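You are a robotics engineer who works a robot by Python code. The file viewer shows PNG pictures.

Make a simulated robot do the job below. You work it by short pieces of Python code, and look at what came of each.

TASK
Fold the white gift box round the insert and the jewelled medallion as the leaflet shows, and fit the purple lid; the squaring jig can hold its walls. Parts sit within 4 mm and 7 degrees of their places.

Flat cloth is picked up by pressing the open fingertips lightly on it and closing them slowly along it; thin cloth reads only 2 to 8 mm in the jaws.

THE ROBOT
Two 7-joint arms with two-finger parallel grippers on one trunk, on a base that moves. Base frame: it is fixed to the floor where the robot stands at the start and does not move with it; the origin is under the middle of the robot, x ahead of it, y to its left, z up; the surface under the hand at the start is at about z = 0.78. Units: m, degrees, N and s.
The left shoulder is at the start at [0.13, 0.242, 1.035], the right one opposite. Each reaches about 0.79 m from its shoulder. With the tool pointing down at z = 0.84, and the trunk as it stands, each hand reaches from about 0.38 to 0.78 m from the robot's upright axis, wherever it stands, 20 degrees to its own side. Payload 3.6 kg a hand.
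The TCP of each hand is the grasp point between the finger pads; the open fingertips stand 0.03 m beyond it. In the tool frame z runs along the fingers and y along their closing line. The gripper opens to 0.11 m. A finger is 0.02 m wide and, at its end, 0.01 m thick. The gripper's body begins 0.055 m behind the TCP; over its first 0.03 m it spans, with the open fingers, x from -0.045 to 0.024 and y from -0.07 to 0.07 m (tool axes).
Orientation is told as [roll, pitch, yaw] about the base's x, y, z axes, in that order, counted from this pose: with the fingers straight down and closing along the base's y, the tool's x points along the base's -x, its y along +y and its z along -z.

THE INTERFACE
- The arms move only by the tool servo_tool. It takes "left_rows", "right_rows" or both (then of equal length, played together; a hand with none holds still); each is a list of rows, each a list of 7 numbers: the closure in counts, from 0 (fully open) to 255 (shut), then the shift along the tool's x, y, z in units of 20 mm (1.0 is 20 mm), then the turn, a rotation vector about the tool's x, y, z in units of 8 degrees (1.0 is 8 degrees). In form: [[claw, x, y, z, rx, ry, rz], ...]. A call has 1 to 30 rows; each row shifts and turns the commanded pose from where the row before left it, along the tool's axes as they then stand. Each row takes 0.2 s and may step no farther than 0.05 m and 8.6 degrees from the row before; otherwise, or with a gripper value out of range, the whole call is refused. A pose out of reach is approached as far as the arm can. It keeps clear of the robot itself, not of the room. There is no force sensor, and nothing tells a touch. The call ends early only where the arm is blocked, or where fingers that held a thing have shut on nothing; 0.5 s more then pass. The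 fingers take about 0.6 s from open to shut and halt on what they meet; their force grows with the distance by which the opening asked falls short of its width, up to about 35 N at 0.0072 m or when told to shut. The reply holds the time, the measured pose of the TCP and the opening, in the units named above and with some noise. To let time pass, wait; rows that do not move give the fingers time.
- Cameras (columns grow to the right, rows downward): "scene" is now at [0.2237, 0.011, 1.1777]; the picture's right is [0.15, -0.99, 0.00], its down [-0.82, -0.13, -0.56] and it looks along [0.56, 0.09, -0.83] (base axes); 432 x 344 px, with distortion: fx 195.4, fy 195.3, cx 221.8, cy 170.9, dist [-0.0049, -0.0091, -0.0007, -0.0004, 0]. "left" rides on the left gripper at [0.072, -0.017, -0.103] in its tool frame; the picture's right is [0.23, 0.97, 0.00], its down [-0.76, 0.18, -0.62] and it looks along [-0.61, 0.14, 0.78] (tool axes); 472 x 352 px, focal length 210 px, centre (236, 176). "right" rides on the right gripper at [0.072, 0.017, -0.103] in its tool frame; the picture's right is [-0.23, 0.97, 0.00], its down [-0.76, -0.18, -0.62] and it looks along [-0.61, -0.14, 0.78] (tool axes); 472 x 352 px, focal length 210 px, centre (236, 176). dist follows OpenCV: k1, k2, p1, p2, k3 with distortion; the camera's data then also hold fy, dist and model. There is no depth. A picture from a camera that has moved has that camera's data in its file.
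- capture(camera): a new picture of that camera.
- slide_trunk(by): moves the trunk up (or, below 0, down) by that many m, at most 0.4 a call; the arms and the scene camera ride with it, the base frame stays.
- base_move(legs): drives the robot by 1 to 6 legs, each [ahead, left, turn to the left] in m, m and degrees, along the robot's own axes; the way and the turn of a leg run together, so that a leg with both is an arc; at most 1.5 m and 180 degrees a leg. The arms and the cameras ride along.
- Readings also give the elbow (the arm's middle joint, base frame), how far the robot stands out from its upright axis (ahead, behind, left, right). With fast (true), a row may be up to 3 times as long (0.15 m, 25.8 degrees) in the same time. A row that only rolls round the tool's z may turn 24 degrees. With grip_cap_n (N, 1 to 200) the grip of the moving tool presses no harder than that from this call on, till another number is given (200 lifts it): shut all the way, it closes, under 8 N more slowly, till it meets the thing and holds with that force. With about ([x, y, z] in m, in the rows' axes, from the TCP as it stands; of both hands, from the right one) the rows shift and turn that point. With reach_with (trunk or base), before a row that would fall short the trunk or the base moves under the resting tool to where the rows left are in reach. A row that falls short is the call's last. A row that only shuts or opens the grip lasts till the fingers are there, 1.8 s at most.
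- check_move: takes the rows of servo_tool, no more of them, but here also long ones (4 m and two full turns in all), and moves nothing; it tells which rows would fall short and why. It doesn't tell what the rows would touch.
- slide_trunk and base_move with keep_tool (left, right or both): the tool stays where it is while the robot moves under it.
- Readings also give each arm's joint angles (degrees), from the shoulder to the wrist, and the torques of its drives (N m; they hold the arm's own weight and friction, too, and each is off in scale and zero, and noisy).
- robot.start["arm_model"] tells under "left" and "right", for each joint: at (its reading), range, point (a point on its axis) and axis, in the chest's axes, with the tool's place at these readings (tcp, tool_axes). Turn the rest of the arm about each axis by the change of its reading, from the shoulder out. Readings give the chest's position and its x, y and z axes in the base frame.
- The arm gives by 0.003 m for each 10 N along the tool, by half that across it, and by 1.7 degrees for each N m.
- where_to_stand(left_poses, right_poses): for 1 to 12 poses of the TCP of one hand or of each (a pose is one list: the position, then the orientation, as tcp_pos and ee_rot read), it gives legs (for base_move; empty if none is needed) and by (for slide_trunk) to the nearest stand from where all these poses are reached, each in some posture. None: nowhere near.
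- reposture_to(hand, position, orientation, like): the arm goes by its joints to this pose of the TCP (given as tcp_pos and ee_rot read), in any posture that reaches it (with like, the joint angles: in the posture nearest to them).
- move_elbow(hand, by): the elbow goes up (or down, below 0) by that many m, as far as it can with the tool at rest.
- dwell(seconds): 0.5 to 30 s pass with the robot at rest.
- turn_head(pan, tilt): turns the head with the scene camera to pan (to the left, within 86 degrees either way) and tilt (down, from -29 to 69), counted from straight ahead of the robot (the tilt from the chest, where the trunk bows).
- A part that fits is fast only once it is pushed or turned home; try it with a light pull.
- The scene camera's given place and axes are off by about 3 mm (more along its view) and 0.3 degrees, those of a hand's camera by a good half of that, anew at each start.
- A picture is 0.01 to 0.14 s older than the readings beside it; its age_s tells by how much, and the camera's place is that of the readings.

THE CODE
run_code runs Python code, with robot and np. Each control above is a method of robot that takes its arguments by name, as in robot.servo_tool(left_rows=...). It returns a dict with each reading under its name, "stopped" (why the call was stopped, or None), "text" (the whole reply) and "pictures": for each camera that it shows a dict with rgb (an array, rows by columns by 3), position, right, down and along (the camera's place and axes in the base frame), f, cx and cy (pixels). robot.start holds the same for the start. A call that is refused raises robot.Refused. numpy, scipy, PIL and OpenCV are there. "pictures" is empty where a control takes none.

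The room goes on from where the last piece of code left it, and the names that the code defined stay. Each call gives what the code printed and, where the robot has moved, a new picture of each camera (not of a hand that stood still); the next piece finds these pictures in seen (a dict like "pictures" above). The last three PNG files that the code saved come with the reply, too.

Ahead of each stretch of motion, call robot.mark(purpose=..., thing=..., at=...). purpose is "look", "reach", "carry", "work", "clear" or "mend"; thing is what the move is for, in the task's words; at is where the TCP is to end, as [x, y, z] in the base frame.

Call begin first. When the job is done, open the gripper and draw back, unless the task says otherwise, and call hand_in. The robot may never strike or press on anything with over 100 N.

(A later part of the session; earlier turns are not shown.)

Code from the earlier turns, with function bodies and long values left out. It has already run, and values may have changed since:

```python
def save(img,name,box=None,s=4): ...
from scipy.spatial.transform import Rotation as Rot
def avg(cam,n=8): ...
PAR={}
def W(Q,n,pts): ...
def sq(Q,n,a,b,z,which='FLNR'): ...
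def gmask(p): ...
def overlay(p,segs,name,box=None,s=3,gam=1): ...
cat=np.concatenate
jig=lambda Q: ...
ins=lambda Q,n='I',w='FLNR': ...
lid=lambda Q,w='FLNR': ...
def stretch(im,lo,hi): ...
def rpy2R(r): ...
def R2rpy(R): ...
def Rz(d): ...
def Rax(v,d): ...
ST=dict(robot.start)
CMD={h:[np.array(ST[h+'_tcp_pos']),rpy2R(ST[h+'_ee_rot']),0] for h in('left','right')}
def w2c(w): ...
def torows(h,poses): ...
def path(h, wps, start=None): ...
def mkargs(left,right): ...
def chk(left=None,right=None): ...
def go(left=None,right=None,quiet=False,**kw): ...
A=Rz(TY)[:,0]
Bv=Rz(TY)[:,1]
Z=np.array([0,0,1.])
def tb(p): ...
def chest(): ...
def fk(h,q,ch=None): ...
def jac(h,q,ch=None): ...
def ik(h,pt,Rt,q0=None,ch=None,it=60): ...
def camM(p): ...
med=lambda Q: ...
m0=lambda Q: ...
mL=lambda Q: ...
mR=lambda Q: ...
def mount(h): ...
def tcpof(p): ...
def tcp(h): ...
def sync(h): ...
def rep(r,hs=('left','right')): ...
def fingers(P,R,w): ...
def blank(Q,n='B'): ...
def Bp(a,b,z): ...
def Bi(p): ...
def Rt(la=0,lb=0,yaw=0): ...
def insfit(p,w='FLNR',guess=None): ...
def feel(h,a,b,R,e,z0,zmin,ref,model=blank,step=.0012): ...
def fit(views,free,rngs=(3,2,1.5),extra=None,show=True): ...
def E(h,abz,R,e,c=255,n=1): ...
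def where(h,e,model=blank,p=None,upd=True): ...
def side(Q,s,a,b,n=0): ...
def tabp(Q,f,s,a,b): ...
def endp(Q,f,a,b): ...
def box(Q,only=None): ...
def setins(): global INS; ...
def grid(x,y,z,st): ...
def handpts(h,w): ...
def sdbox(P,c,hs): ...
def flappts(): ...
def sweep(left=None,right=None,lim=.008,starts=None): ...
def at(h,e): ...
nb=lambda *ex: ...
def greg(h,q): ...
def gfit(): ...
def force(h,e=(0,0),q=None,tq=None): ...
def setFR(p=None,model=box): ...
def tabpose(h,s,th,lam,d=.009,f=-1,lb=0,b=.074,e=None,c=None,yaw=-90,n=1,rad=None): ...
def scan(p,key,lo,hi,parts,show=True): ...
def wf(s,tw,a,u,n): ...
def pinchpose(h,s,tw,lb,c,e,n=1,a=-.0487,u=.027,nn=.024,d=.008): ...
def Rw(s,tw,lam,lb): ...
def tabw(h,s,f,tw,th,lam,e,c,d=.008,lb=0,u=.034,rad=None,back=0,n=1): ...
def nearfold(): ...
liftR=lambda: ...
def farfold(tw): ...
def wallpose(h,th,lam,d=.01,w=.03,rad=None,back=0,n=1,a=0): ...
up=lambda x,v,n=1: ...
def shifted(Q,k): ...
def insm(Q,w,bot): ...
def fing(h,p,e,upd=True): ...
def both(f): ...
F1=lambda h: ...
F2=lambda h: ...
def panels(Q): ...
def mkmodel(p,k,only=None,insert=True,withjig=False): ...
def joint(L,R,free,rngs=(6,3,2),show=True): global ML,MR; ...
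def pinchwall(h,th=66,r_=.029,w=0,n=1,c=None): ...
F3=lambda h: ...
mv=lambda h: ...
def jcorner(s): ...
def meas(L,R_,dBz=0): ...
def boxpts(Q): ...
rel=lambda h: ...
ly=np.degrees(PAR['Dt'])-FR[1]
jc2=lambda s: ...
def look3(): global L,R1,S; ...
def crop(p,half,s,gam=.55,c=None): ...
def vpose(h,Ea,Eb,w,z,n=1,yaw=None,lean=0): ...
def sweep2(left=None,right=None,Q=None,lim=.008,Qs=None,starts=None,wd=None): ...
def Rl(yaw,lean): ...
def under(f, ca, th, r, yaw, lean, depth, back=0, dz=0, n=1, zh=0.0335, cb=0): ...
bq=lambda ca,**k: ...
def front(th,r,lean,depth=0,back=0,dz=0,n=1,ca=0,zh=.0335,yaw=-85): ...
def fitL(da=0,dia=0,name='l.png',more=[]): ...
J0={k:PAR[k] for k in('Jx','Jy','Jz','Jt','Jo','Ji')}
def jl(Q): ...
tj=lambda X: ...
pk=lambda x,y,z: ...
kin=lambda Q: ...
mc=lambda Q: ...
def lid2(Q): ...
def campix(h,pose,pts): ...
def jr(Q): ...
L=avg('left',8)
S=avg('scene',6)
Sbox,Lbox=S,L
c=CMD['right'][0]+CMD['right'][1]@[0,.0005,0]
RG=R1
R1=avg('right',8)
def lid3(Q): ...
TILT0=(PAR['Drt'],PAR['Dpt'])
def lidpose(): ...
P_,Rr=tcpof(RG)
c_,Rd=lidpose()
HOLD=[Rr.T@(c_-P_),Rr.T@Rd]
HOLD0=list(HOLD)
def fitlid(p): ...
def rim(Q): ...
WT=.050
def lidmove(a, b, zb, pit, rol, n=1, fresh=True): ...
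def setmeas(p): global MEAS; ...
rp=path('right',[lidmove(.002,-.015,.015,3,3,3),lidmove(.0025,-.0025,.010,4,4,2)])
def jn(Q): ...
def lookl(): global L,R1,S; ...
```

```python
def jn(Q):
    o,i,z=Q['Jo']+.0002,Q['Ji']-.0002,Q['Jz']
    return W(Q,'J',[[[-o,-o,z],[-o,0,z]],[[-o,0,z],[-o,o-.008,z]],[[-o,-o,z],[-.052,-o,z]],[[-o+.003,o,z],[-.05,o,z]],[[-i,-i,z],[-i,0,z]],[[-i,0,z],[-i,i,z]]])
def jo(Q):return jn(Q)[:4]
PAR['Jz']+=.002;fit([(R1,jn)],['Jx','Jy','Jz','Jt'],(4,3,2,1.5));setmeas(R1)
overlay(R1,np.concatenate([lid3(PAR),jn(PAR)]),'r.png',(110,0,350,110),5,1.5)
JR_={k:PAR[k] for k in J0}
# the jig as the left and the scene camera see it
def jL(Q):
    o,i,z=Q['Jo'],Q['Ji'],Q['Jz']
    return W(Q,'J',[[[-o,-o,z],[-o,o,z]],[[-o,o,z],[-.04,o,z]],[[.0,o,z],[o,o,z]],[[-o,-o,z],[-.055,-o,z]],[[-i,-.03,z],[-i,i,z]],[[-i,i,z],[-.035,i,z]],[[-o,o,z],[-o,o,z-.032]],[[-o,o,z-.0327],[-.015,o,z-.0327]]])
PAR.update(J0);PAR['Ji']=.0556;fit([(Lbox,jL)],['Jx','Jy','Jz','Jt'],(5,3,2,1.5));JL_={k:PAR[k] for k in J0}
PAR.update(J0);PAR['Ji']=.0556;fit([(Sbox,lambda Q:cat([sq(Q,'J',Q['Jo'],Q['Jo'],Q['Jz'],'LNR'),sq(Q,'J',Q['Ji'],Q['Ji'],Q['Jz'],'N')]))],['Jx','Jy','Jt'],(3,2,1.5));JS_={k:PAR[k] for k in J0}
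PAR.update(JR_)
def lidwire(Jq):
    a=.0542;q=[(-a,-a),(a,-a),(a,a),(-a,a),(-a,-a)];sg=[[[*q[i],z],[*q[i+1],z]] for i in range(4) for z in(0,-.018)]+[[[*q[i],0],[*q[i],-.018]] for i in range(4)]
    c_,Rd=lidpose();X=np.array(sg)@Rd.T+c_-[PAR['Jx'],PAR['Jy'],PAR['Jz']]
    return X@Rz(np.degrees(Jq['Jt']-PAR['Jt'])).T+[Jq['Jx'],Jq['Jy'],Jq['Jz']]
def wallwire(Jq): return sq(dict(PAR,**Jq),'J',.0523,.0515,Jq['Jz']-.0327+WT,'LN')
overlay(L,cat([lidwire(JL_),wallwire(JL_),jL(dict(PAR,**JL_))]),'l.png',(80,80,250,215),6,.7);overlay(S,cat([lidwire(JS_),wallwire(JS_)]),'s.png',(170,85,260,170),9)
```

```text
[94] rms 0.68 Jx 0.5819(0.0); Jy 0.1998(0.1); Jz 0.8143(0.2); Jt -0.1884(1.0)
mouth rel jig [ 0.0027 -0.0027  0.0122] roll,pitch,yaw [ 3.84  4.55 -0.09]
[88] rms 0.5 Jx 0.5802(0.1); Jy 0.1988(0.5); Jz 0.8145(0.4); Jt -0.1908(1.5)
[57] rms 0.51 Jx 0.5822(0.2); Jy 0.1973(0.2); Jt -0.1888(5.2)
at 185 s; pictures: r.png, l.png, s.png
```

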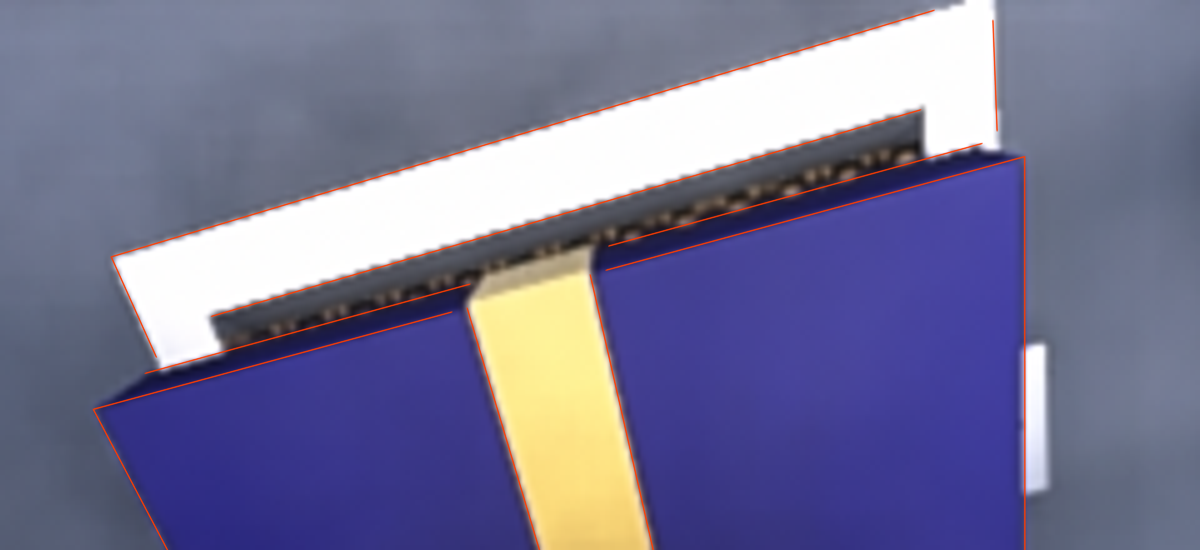

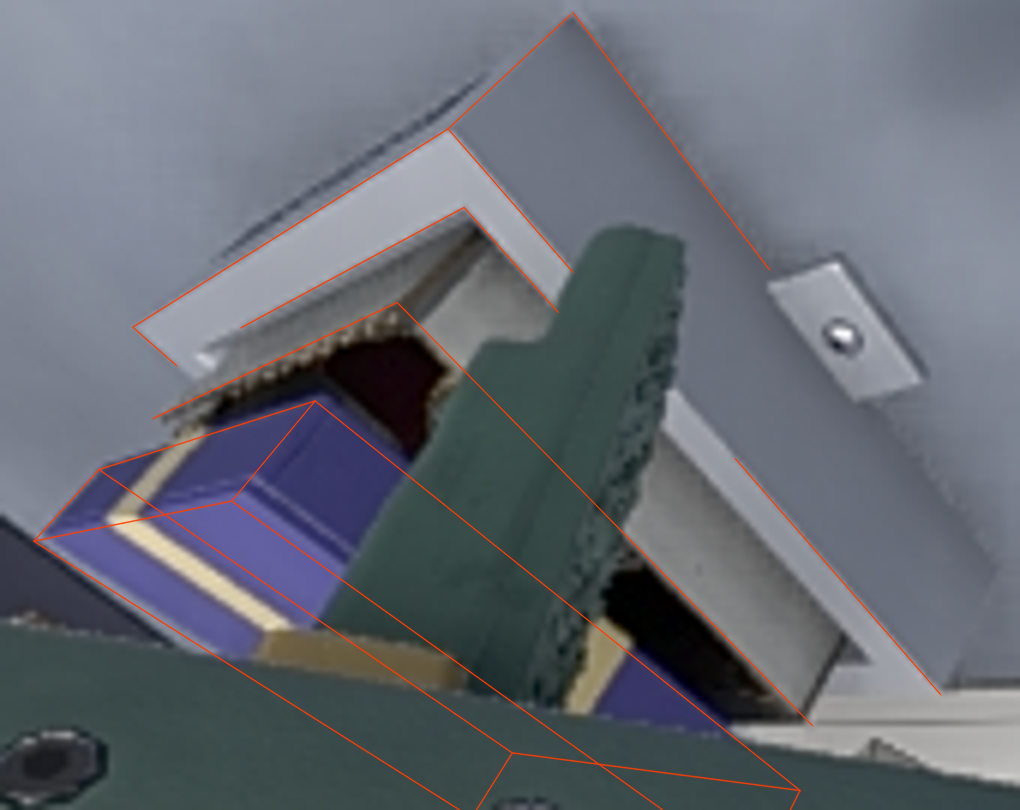

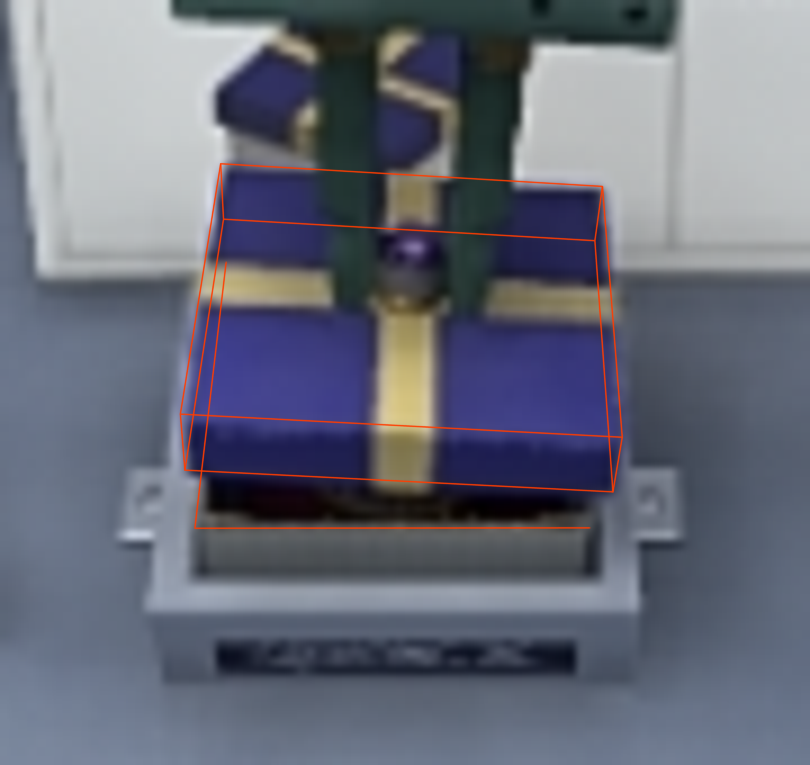

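```python
def rebase(p,Jq):
    D=Rz(np.degrees(PAR['Jt']-Jq['Jt']));q=dict(p);q['position']=D@(p['position']-[Jq['Jx'],Jq['Jy'],Jq['Jz']])+[PAR['Jx'],PAR['Jy'],PAR['Jz']]
    for k in('right','down','along'):q[k]=D@p[k]
    q['rgb']=255*(p['rgb']/255)**.8;return q
def lidT(Q,sg):return np.array(sg)@Rot.from_euler('xyz',[Q['Drt'],Q['Dpt'],Q['Dt']]).as_matrix().T+[Q['Dx'],Q['Dy'],Q['Dz']]
def lidL(Q):
    a,b,h=Q['Da'],Q['Db'],-Q['Dh']
    return lidT(Q,[[[-a,.01,0],[-a,b,0]],[[-a,-b,0],[-a,-.01,0]],[[-a,b,0],[-.035,b,0]],[[-a,b,h],[-.035,b,h]],[[-a,.015,h],[-a,b,h]],[[-a,-b,0],[-a,-b,h]],[[-a,-b,0],[-.015,-b,0]],[[.012,b,h],[.032,b,h]]])
def lidS(Q):
    a,b,h=Q['Da'],Q['Db'],-Q['Dh'];sg=[]
    for s in(1,-1):sg+=[[[-a,s*.01,0],[-a,s*b,0]],[[-a,s*.01,h],[-a,s*.048,h]],[[a,s*.033,0],[a,s*b,0]],[[-a,s*b,0],[-.01,s*b,0]],[[.01,s*b,0],[a,s*b,0]]]
    return lidT(Q,sg)
L2,S2=rebase(L,JL_),rebase(S,JS_);QR=dict(PAR)
PAR['Dz']-=.003;PAR['Dh']=.016
fit([(L2,lidL),(S2,lidS)],['Dx','Dy','Dz','Dh','Da','Db'],(3,2,1.5));c_,Rd=lidpose();print('left+scene',tj(c_-Rd@[0,0,PAR['Dh']]))
PAR['Dz']=QR['Dz']-.002;PAR['Da']=PAR['Db']=.055;PAR['Dx']=QR['Dx']+.001;PAR['Dy']=QR['Dy']-.0005
fit([(R1,lid3),(L2,lidL),(S2,lidS)],['Dx','Dy','Dz','Dh','Da','Db','Dw','Dt','Drt','Dpt'],(3,2,1.5));c_,Rd=lidpose();print('all',tj(c_-Rd@[0,0,PAR['Dh']]),np.degrees([PAR['Drt'],PAR['Dpt'],PAR['Dt']-PAR['Jt']]))
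overlay(L2,lidL(PAR),'l.png',(80,120,220,215),7);overlay(S2,lidS(PAR),'s.png',(170,85,260,170),9)
```

```text
[35, 37] rms 0.75 Dx 0.5859(0.5); Dy 0.1948(0.3); Dz 0.8595(0.2); Dh 0.0175(0.2); Da 0.0551(0.5); Db 0.0540(0.3)
left+scene [ 0.0035 -0.003   0.0605]
[226, 30, 36] rms 0.7 Dx 0.5862(0.1); Dy 0.1950(0.0); Dz 0.8596(0.2); Dh 0.0194(0.2); Da 0.0552(0.1); Db 0.0549(0.1); Dw 0.0073(0.0); Dt -0.1890(0.6); Drt 0.0660(1.5); Dpt 0.0834(2.1)
all [ 0.0036 -0.0027  0.0588] [ 3.7789  4.7811 -0.0345]
at 185 s; pictures: l.png, s.png
```

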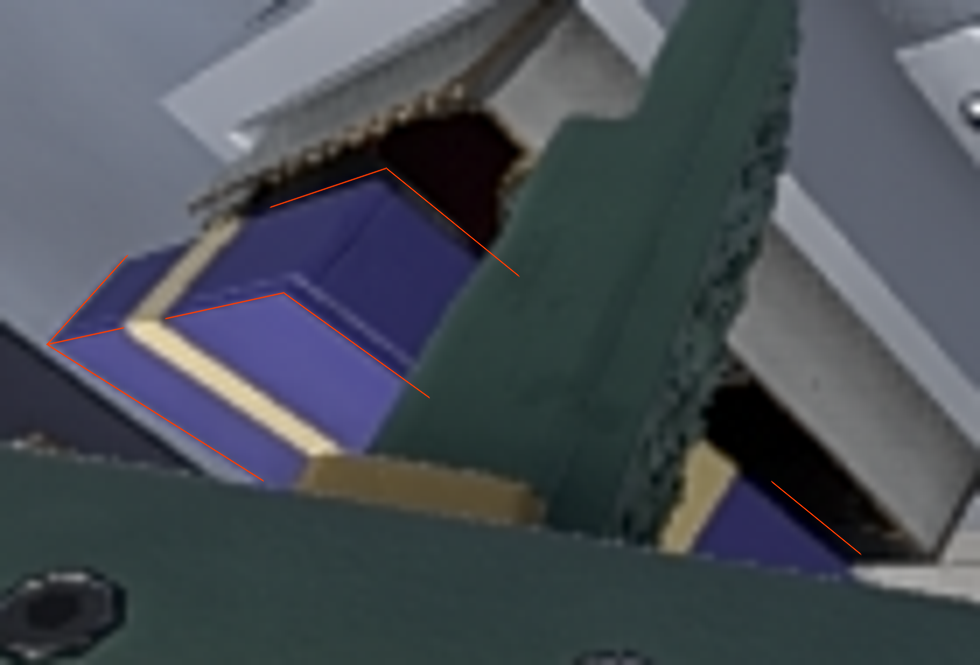

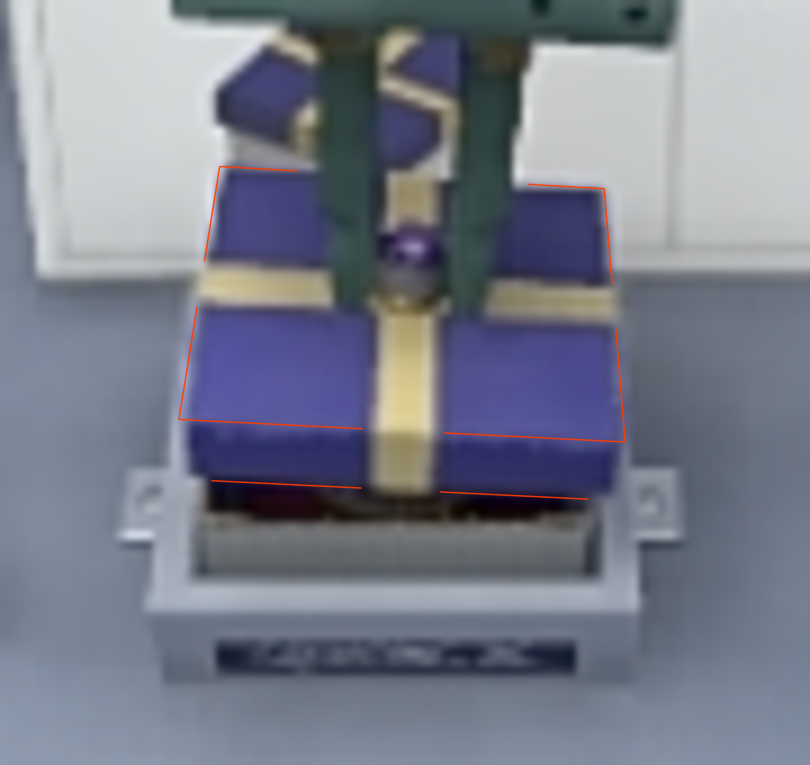

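```python
PAR.update(QR);WT=.052
rp=path('right',[lidmove(.0025,-.0025,.002,4,4,2),lidmove(-.0022,.0013,.002,4,4,2)])
robot.mark(purpose='work',thing='fit the purple lid on the white gift box',at=list(map(float,lidmove(0,0,-.016,0,0)[0])))
go(None,rp)
def lookl():
    global L,S,R1
    R1=avg('right',8);L=avg('left',6);S=avg('scene',6);fitlid(R1)
    fit([(R1,jn)],['Jx','Jy','Jz','Jt'],(5,3,2,1.5));setmeas(R1);print('F',force('right'))
    overlay(R1,np.concatenate([lid3(PAR),jn(PAR)]),'r.png',(110,0,350,210),4,.8);save(255*(L['rgb']/255)**.7,'l.png',(80,80,250,215),6);save(S['rgb'],'s.png',(170,85,260,170),9)
lookl()
```

```text
right [0.5815 0.1933 0.8842] [  4.3   3.4 -10.9] w 0.0188 err mm [ 1.  -2.7  3. ] rot err [ 0.35 -0.21 -0.45] read-cam [ 1.1  0.8 -2.4] 
   q [116.5, 4.1, -96.3, 67.1, -107.5, 103.7, -150.3] tq [22.65, 0.27, 5.98, -1.38, 0.79, 0.25, -0.02]
[205] rms 0.58 Dx 0.5808(0.0); Dy 0.1973(0.0); Dz 0.8534(0.1); Dt -0.1876(0.6); Drt 0.0742(1.6); Dpt 0.0667(1.8)
in hand [-0.0004  0.0015  0.031 ] turned in grip [0.03 0.16 0.02]
[93] rms 0.67 Jx 0.5815(0.0); Jy 0.1994(0.1); Jz 0.8151(0.2); Jt -0.1870(1.0)
mouth rel jig [-0.0015 -0.0009  0.0012] roll,pitch,yaw [ 4.25  3.82 -0.03]
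F [ 2.3 -1.1 -0.7]
at 186 s; pictures: scene, right, r.png, l.png, s.png
```

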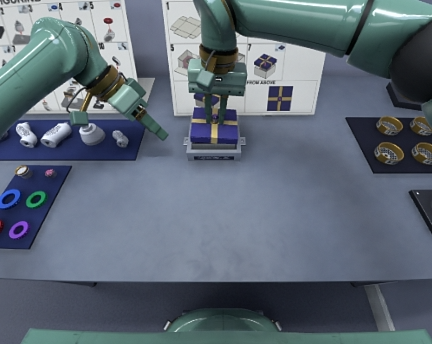

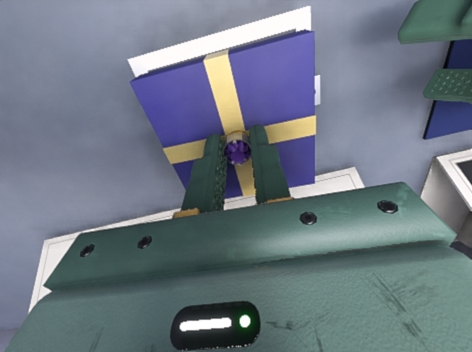

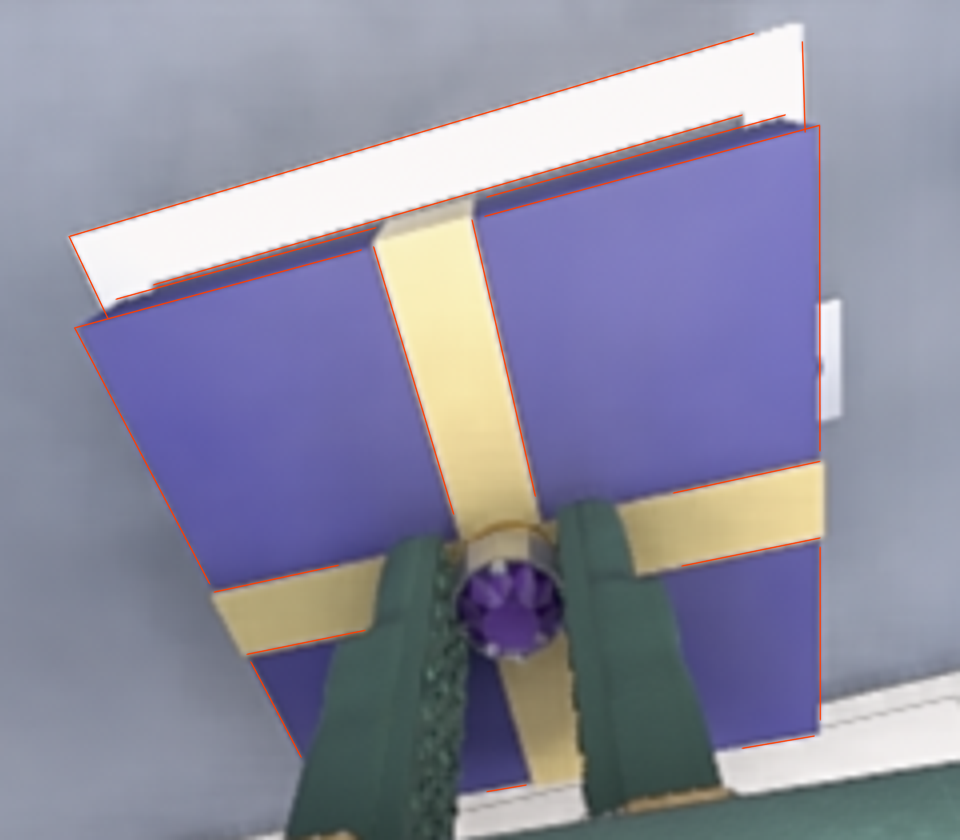

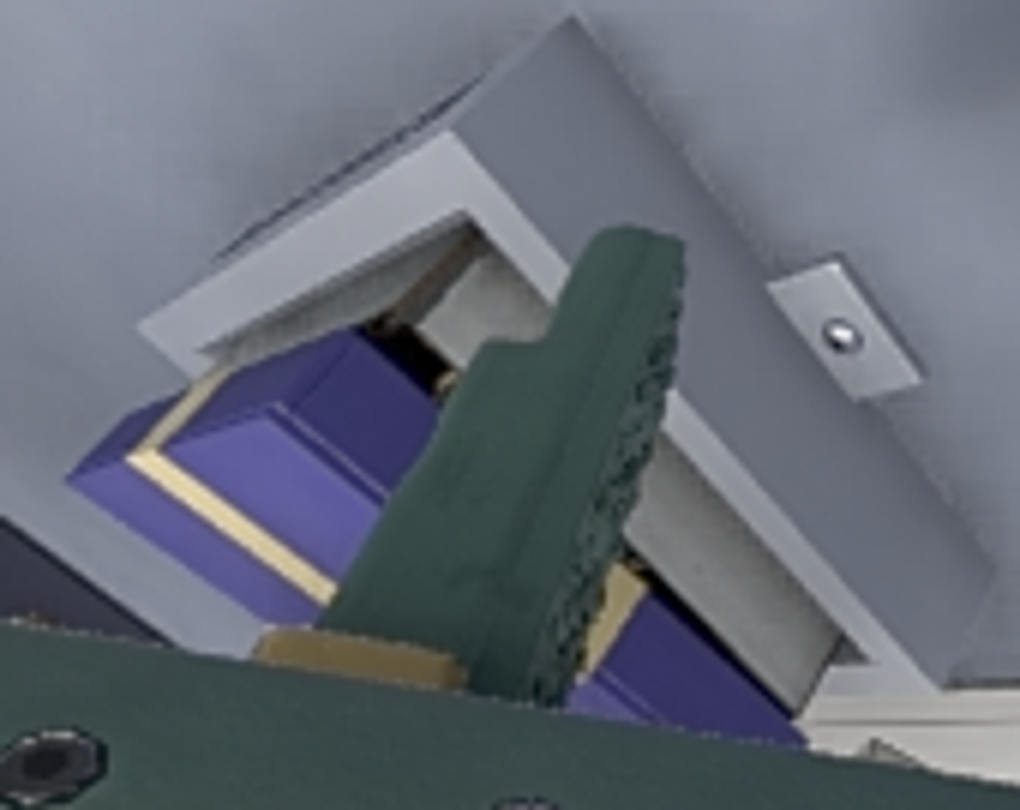

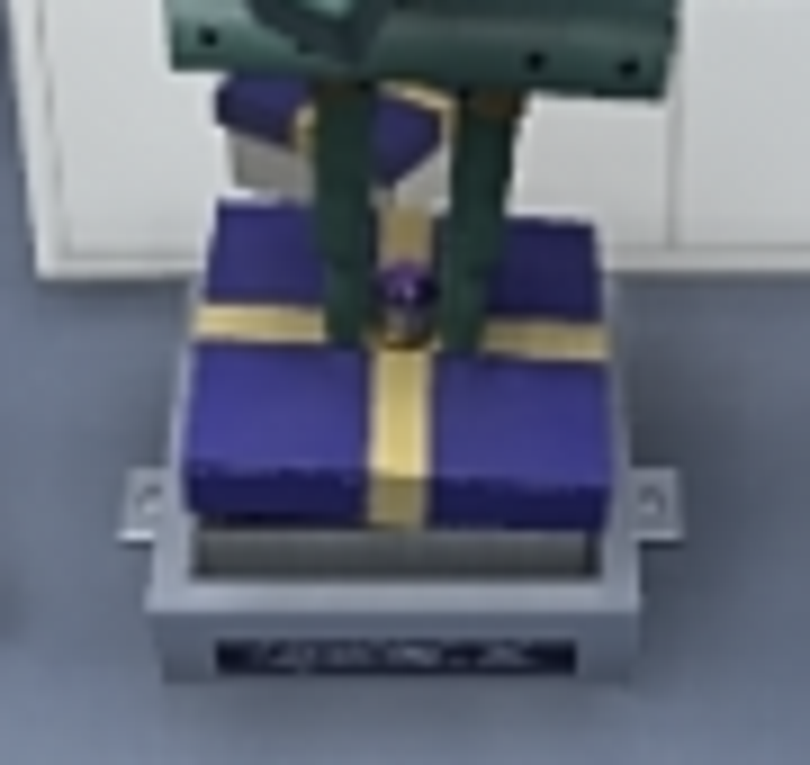

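```python
rp=path('right',[lidmove(-.0019,.001,.001,3.8,4,1),lidmove(-.0019,.001,-.005,0,0,4)])
go(None,rp);lookl()
```

```text
right [0.5784 0.2003 0.8765] [  0.2  -0.2 -10.7] w 0.0188 err mm [ 0.3 -1.7  1.1] rot err [ 0.41 -0.22 -0.28] read-cam [ 1.   0.6 -0.8] 
   q [117.7, 2.1, -98.7, 68.9, -110.5, 103.3, -146.8] tq [22.09, 0.18, 5.76, -1.25, 0.66, 0.36, -0.05]
[189] rms 0.51 Dx 0.5795(0.0); Dy 0.2016(0.0); Dz 0.8452(0.1); Dt -0.1880(0.6); Drt 0.0001(1.7); Dpt -0.0259(2.1)
in hand [-0.0008  0.0014  0.0313] turned in grip [-0.04 -1.57 -0.16]
[95] rms 0.65 Jx 0.5808(0.0); Jy 0.1998(0.1); Jz 0.8134(0.2); Jt -0.1874(1.0)
mouth rel jig [-0.0012  0.0016 -0.0055] roll,pitch,yaw [ 0.   -1.49 -0.04]
F [ 2.8 -0.5 -0.2]
at 187 s; pictures: scene, right, r.png, l.png, s.png
```

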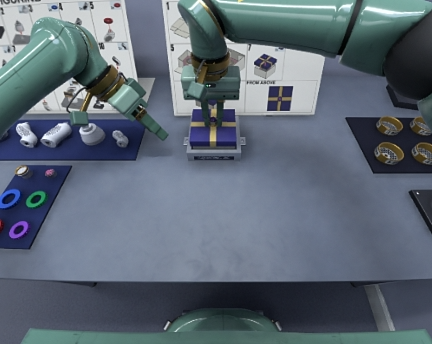

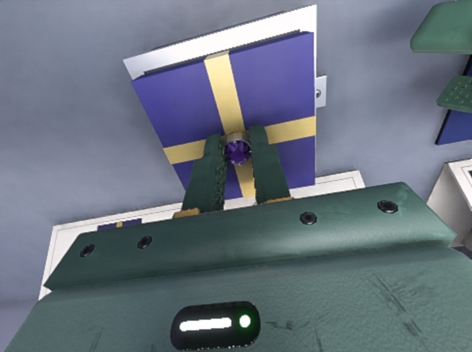

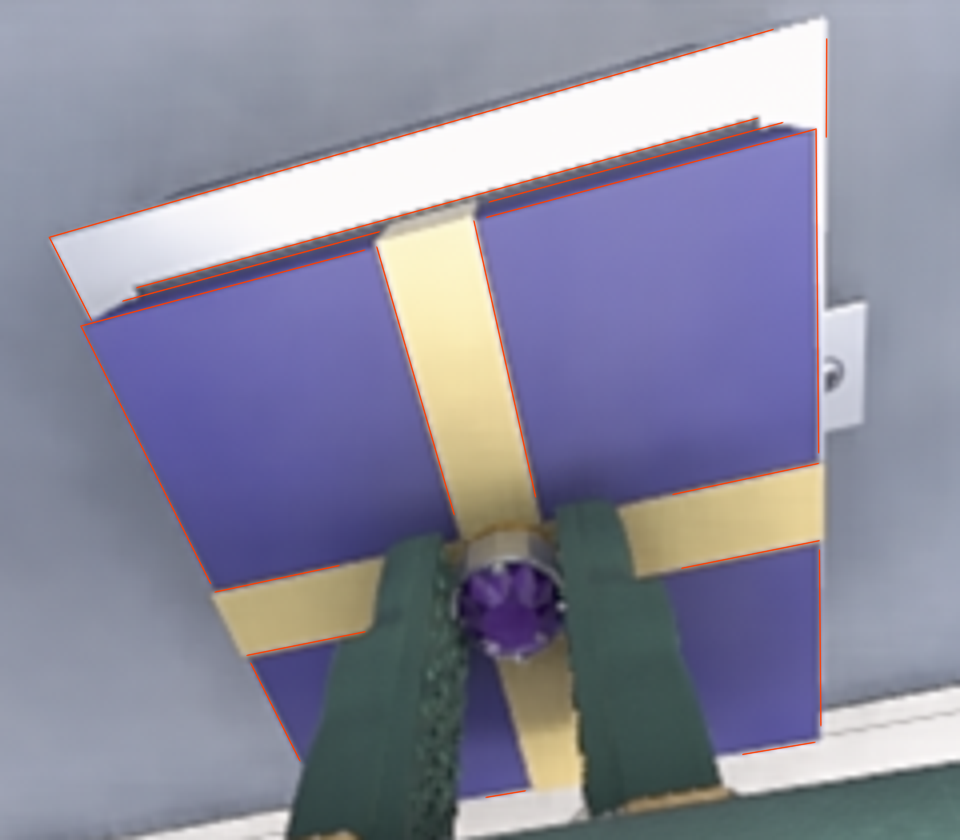

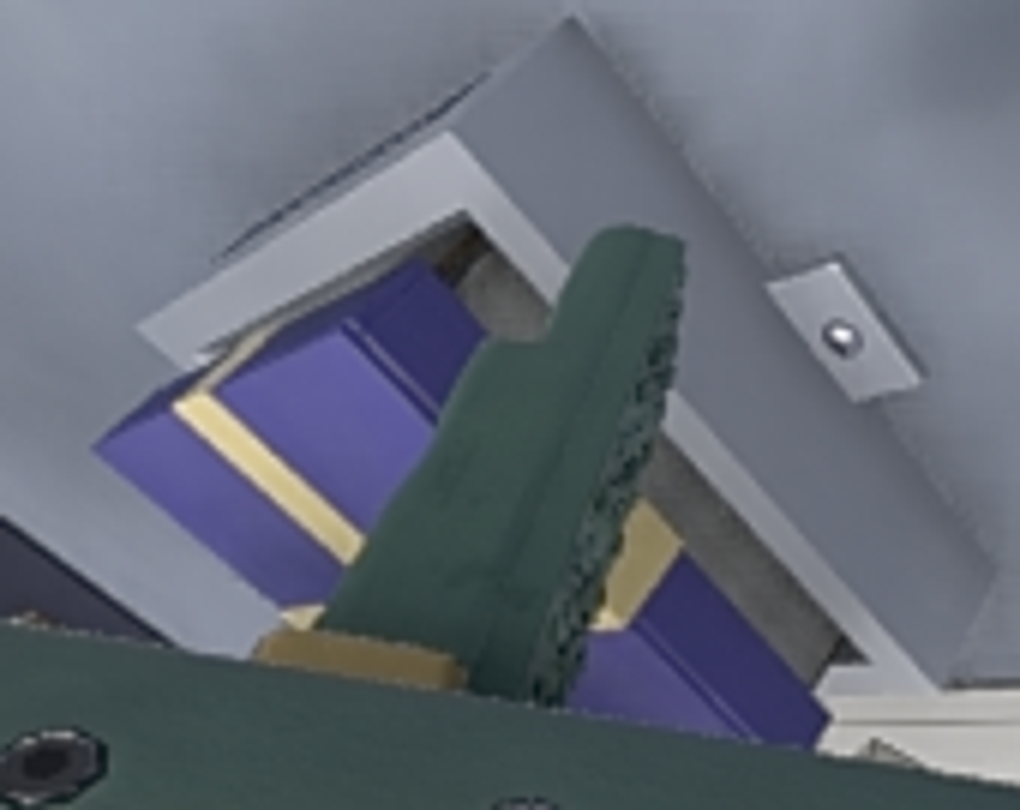

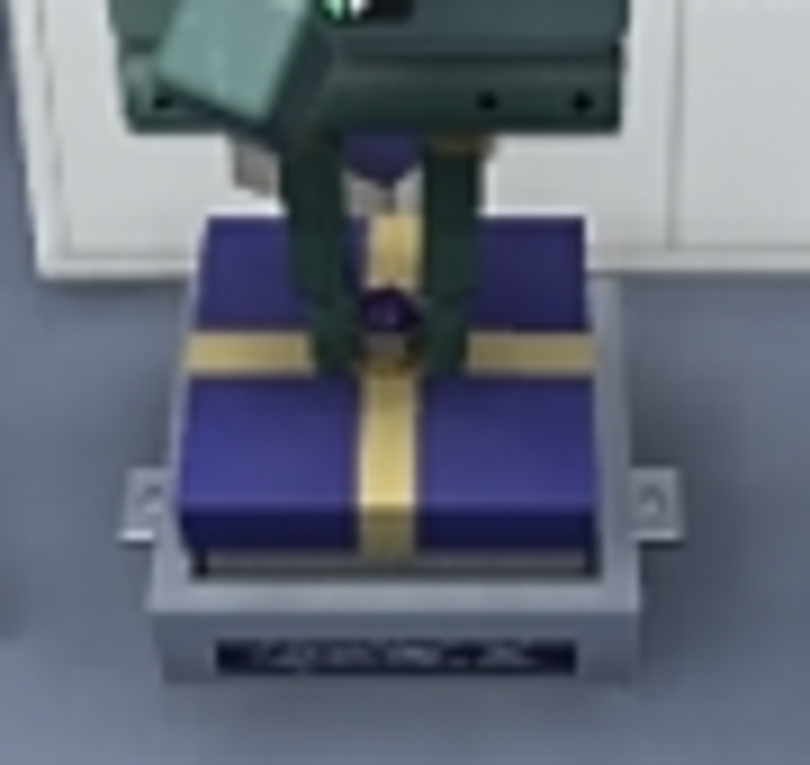

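```python
rp=path('right',[lidmove(-.0002,-.0003,-.007,-.8,0,1),lidmove(-.0002,-.0003,-.014,-.8,0,2),lidmove(-.0002,-.0003,-.0185,-.8,0,2)])
go(None,rp);lookl()
```

```text
right [0.5797 0.1988 0.8654] [  0.2   0.9 -10.8] w 0.0188 err mm [ 0.2 -1.1  3. ] rot err [ 0.48 -0.09 -0.36] read-cam [ 0.8 -0.3 -0.8] 
   q [116.4, 1.7, -99.2, 67.5, -110.2, 102.8, -147.7] tq [19.73, -0.51, 4.49, -1.38, 0.49, 0.23, -0.09]
[229] rms 0.7 Dx 0.5801(0.0); Dy 0.2003(0.0); Dz 0.8344(0.1); Dt -0.1887(0.6); Drt 0.0027(2.0); Dpt 0.0092(2.2)
in hand [-0.0005  0.0014  0.031 ] turned in grip [ 0.05 -0.61 -0.17]
[96] rms 0.67 Jx 0.5813(0.0); Jy 0.1994(0.1); Jz 0.8132(0.2); Jt -0.1873(1.0)
mouth rel jig [-0.0015  0.0006 -0.016 ] roll,pitch,yaw [ 0.16  0.53 -0.08]
F [ 1.8 -0.7  4.6]
at 188 s; pictures: scene, right, r.png, l.png, s.png
```

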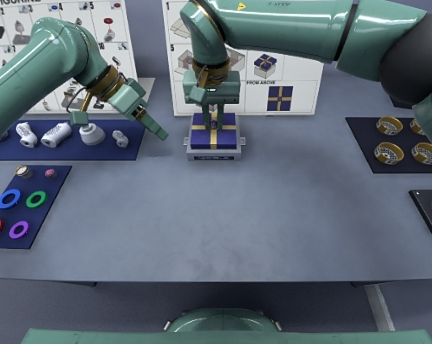

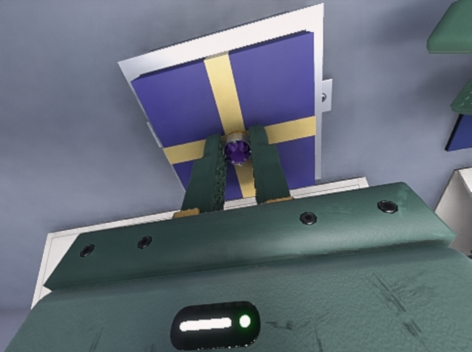

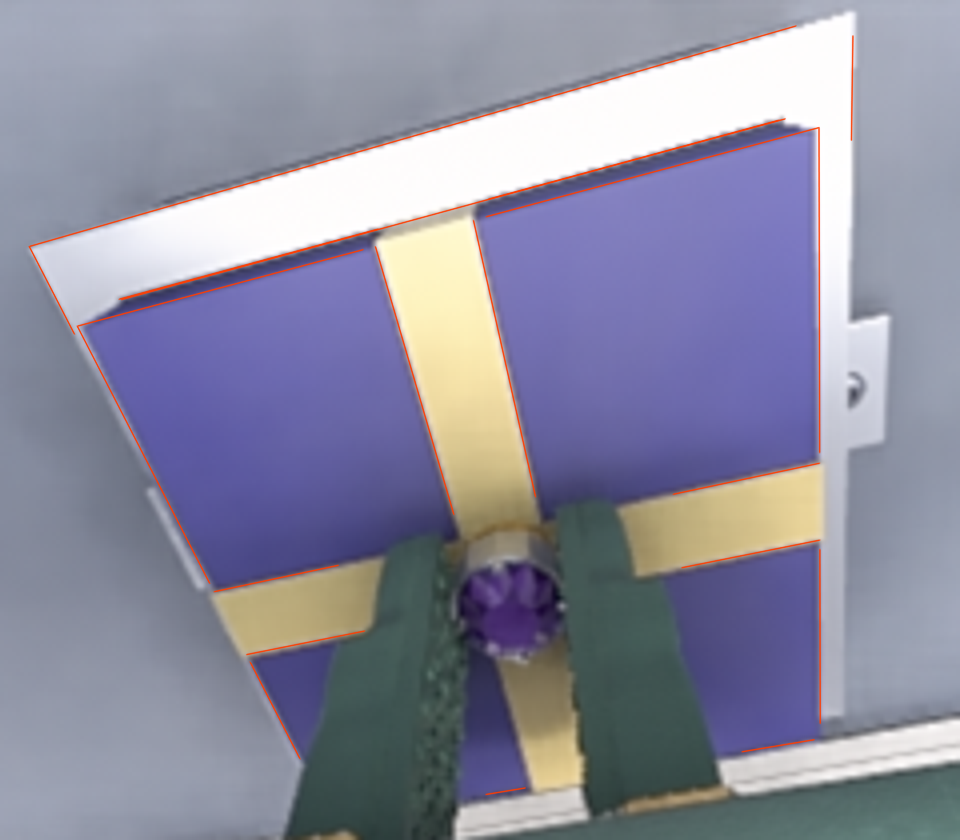

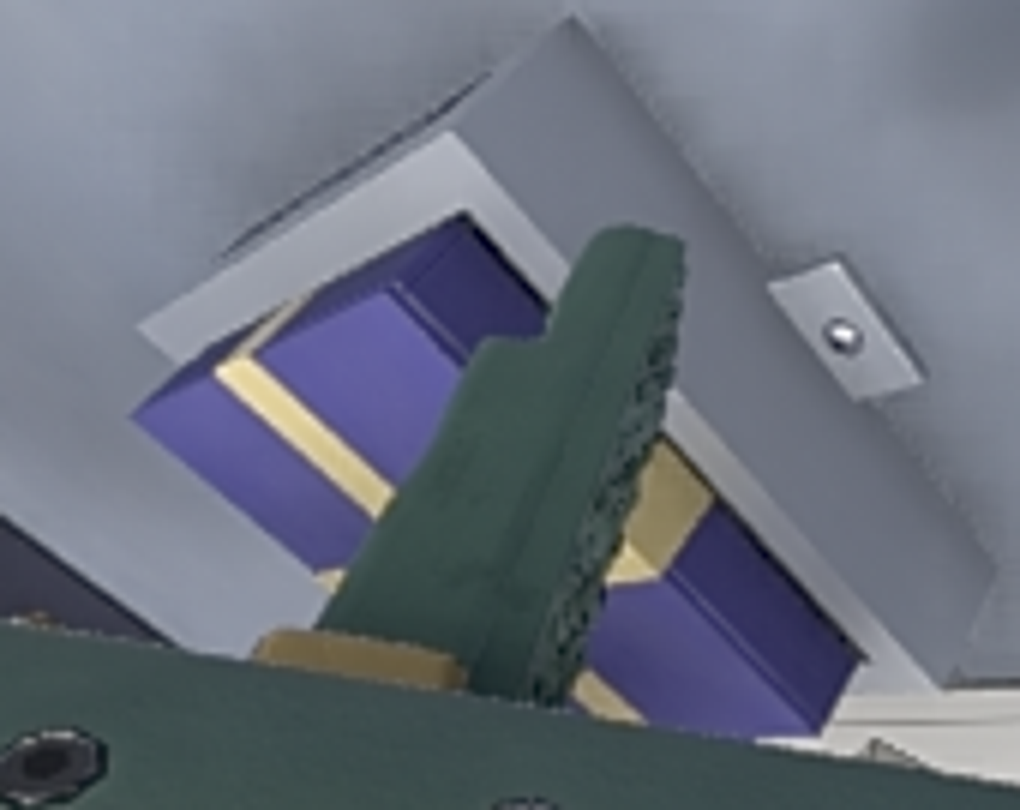

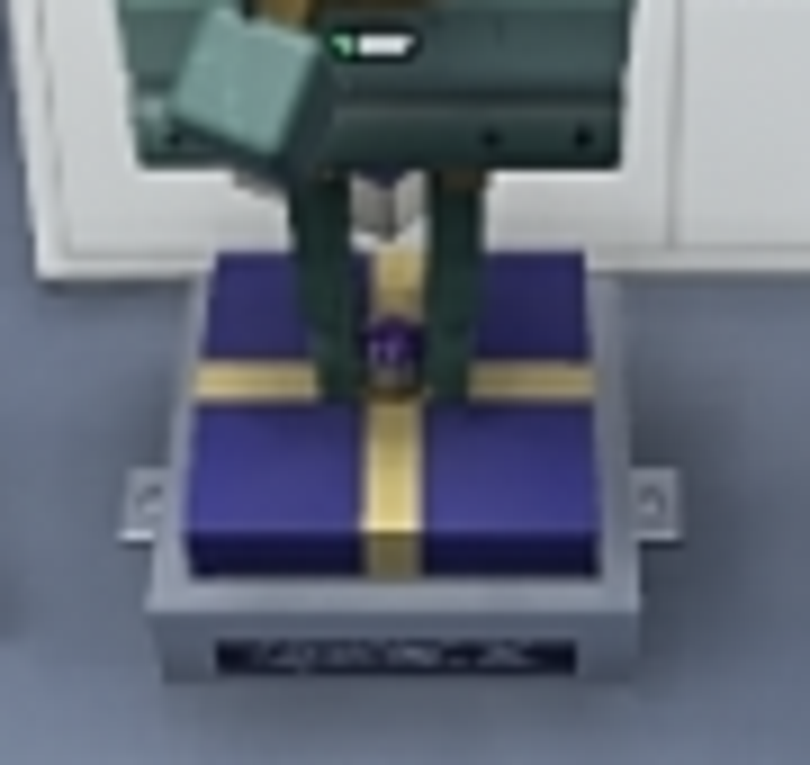

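```python
Lseat=L
go(None,path('right',[(CMD['right'][0]-Z*.0045+A*.0008-Bv*.0006,None,None,2)]));lookl()
```

```text
right [0.5812 0.1987 0.8646] [  0.2   0.8 -10.8] w 0.0188 err mm [ 1.1 -0.5  6.7] rot err [ 0.38 -0.19 -0.37] read-cam [-0.8 -0.3 -0.2] 
   q [116.3, 1.8, -99.2, 67.6, -110.2, 102.6, -147.5] tq [14.83, 0.42, 2.38, -0.6, 0.27, 0.29, -0.04]
[227] rms 0.63 Dx 0.5816(0.0); Dy 0.2001(0.0); Dz 0.8337(0.1); Dt -0.1887(0.6); Drt -0.0009(1.9); Dpt 0.0120(2.1)
in hand [-0.0005  0.0014  0.0309] turned in grip [-0.08 -0.33 -0.16]
[96] rms 0.72 Jx 0.5827(0.0); Jy 0.1994(0.1); Jz 0.8131(0.1); Jt -0.1871(1.0)
mouth rel jig [-0.0015  0.0005 -0.0167] roll,pitch,yaw [-0.05  0.69 -0.09]
F [ 1.6  0.3 12.8]
at 189 s; pictures: scene, r.png, l.png, s.png
```

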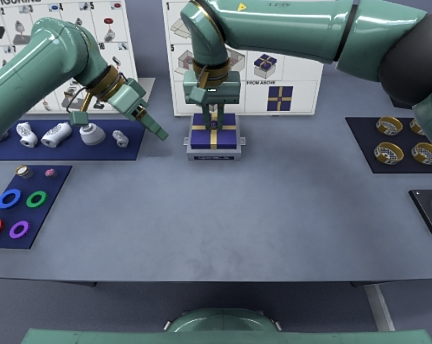

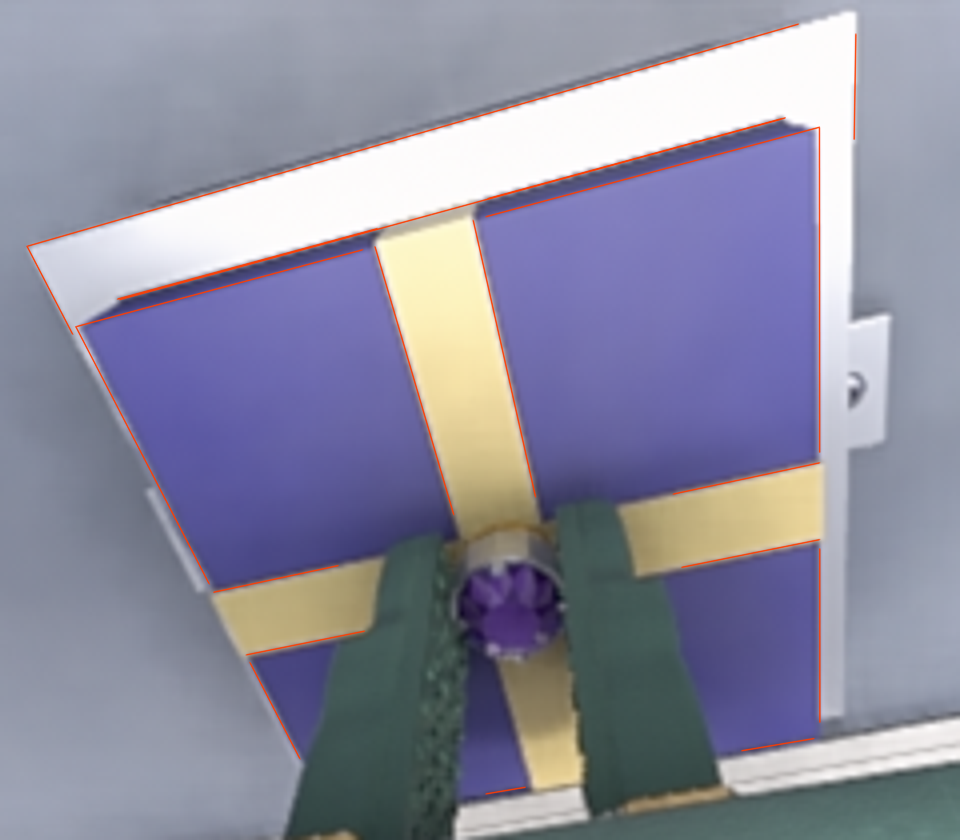

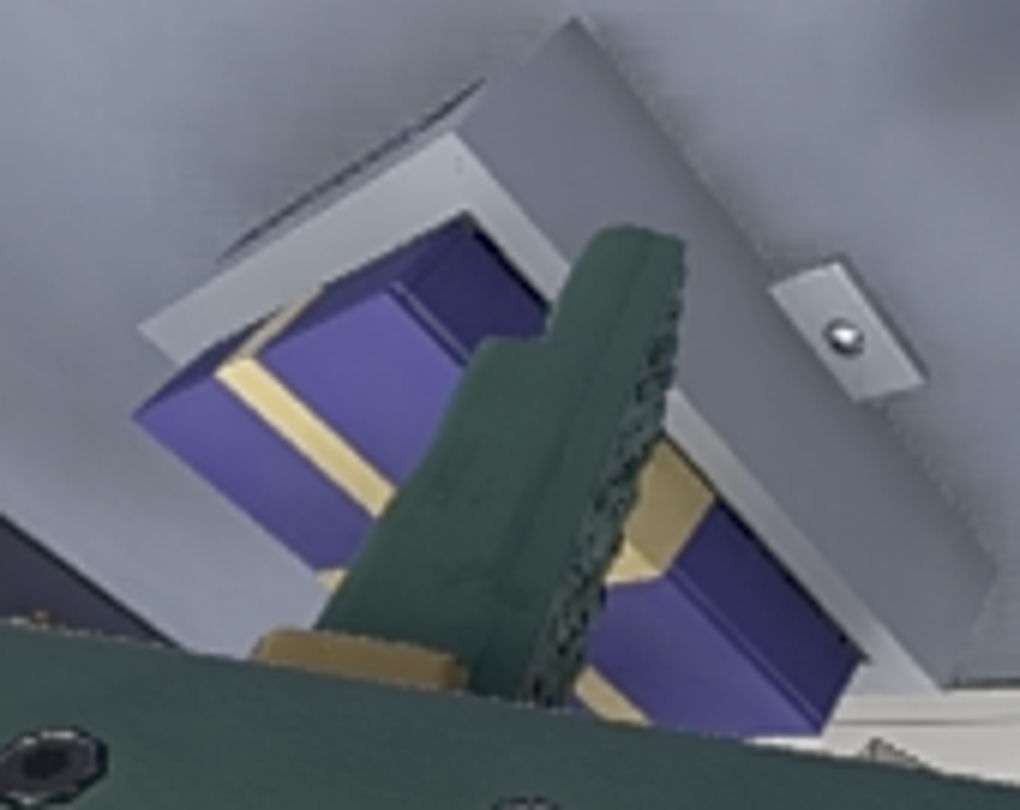

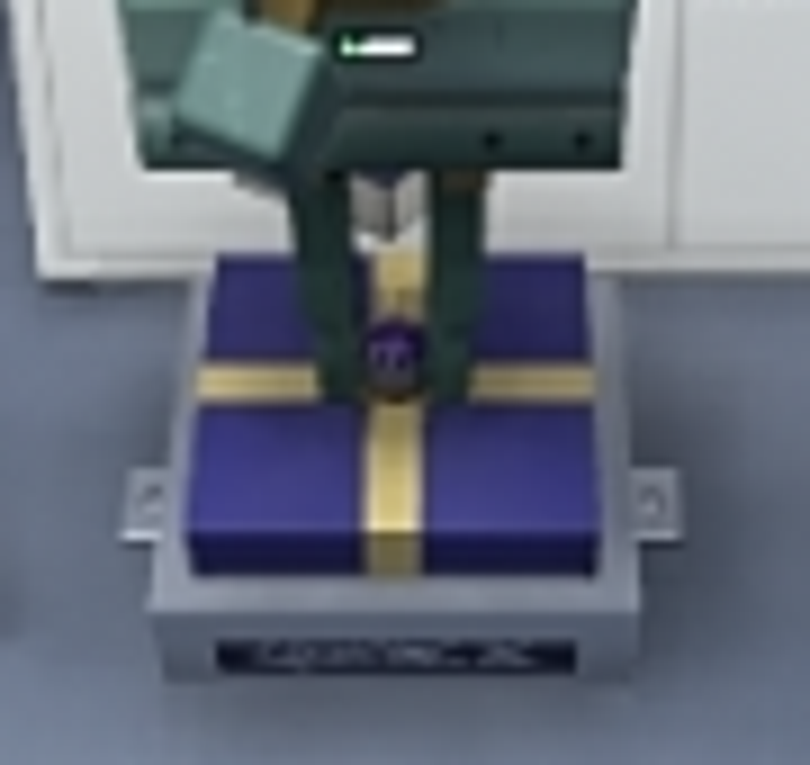

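```python
PH=CMD['right'][0].copy();Lhome=L
print('baseline after lifting',force('right',q=[120.2,17.7,-98.5,81.0,-110.9,105.1,-150.6],tq=[21.94,0.23,6.41,-1.81,-0.01,-0.05,-0.04]))
robot.mark(purpose='work',thing='light pull on the purple lid',at=list(map(float,PH+Z*.011)))
go(None,path('right',[(PH+Z*.011+A*.0005,None,None,3)]));lookl()
```

```text
baseline after lifting [-0.2 -0.5 -0.3]
right [0.5812 0.1981 0.8719] [  0.2   0.9 -10.8] w 0.0188 err mm [ 0.6 -0.9  3. ] rot err [ 0.44 -0.04 -0.36] read-cam [ 0.1  0.4 -2.3] 
   q [117.1, 1.7, -99.2, 67.2, -109.7, 103.4, -148.3] tq [23.14, 0.55, 5.49, -2.33, -0.06, 0.06, -0.07]
[191] rms 0.42 Dx 0.5816(0.0); Dy 0.1996(0.0); Dz 0.8408(0.1); Dt -0.1882(0.6); Drt -0.0008(1.7); Dpt 0.0076(2.2)
in hand [-0.0006  0.0014  0.0311] turned in grip [-0.11 -0.74 -0.14]
[96] rms 0.71 Jx 0.5821(0.0); Jy 0.1997(0.1); Jz 0.8149(0.2); Jt -0.1871(1.0)
mouth rel jig [-0.0006 -0.0002 -0.0114] roll,pitch,yaw [-0.04  0.43 -0.06]
F [-0.2  0.6 -0.8]
at 190 s; pictures: scene, right, r.png, l.png, s.png
```

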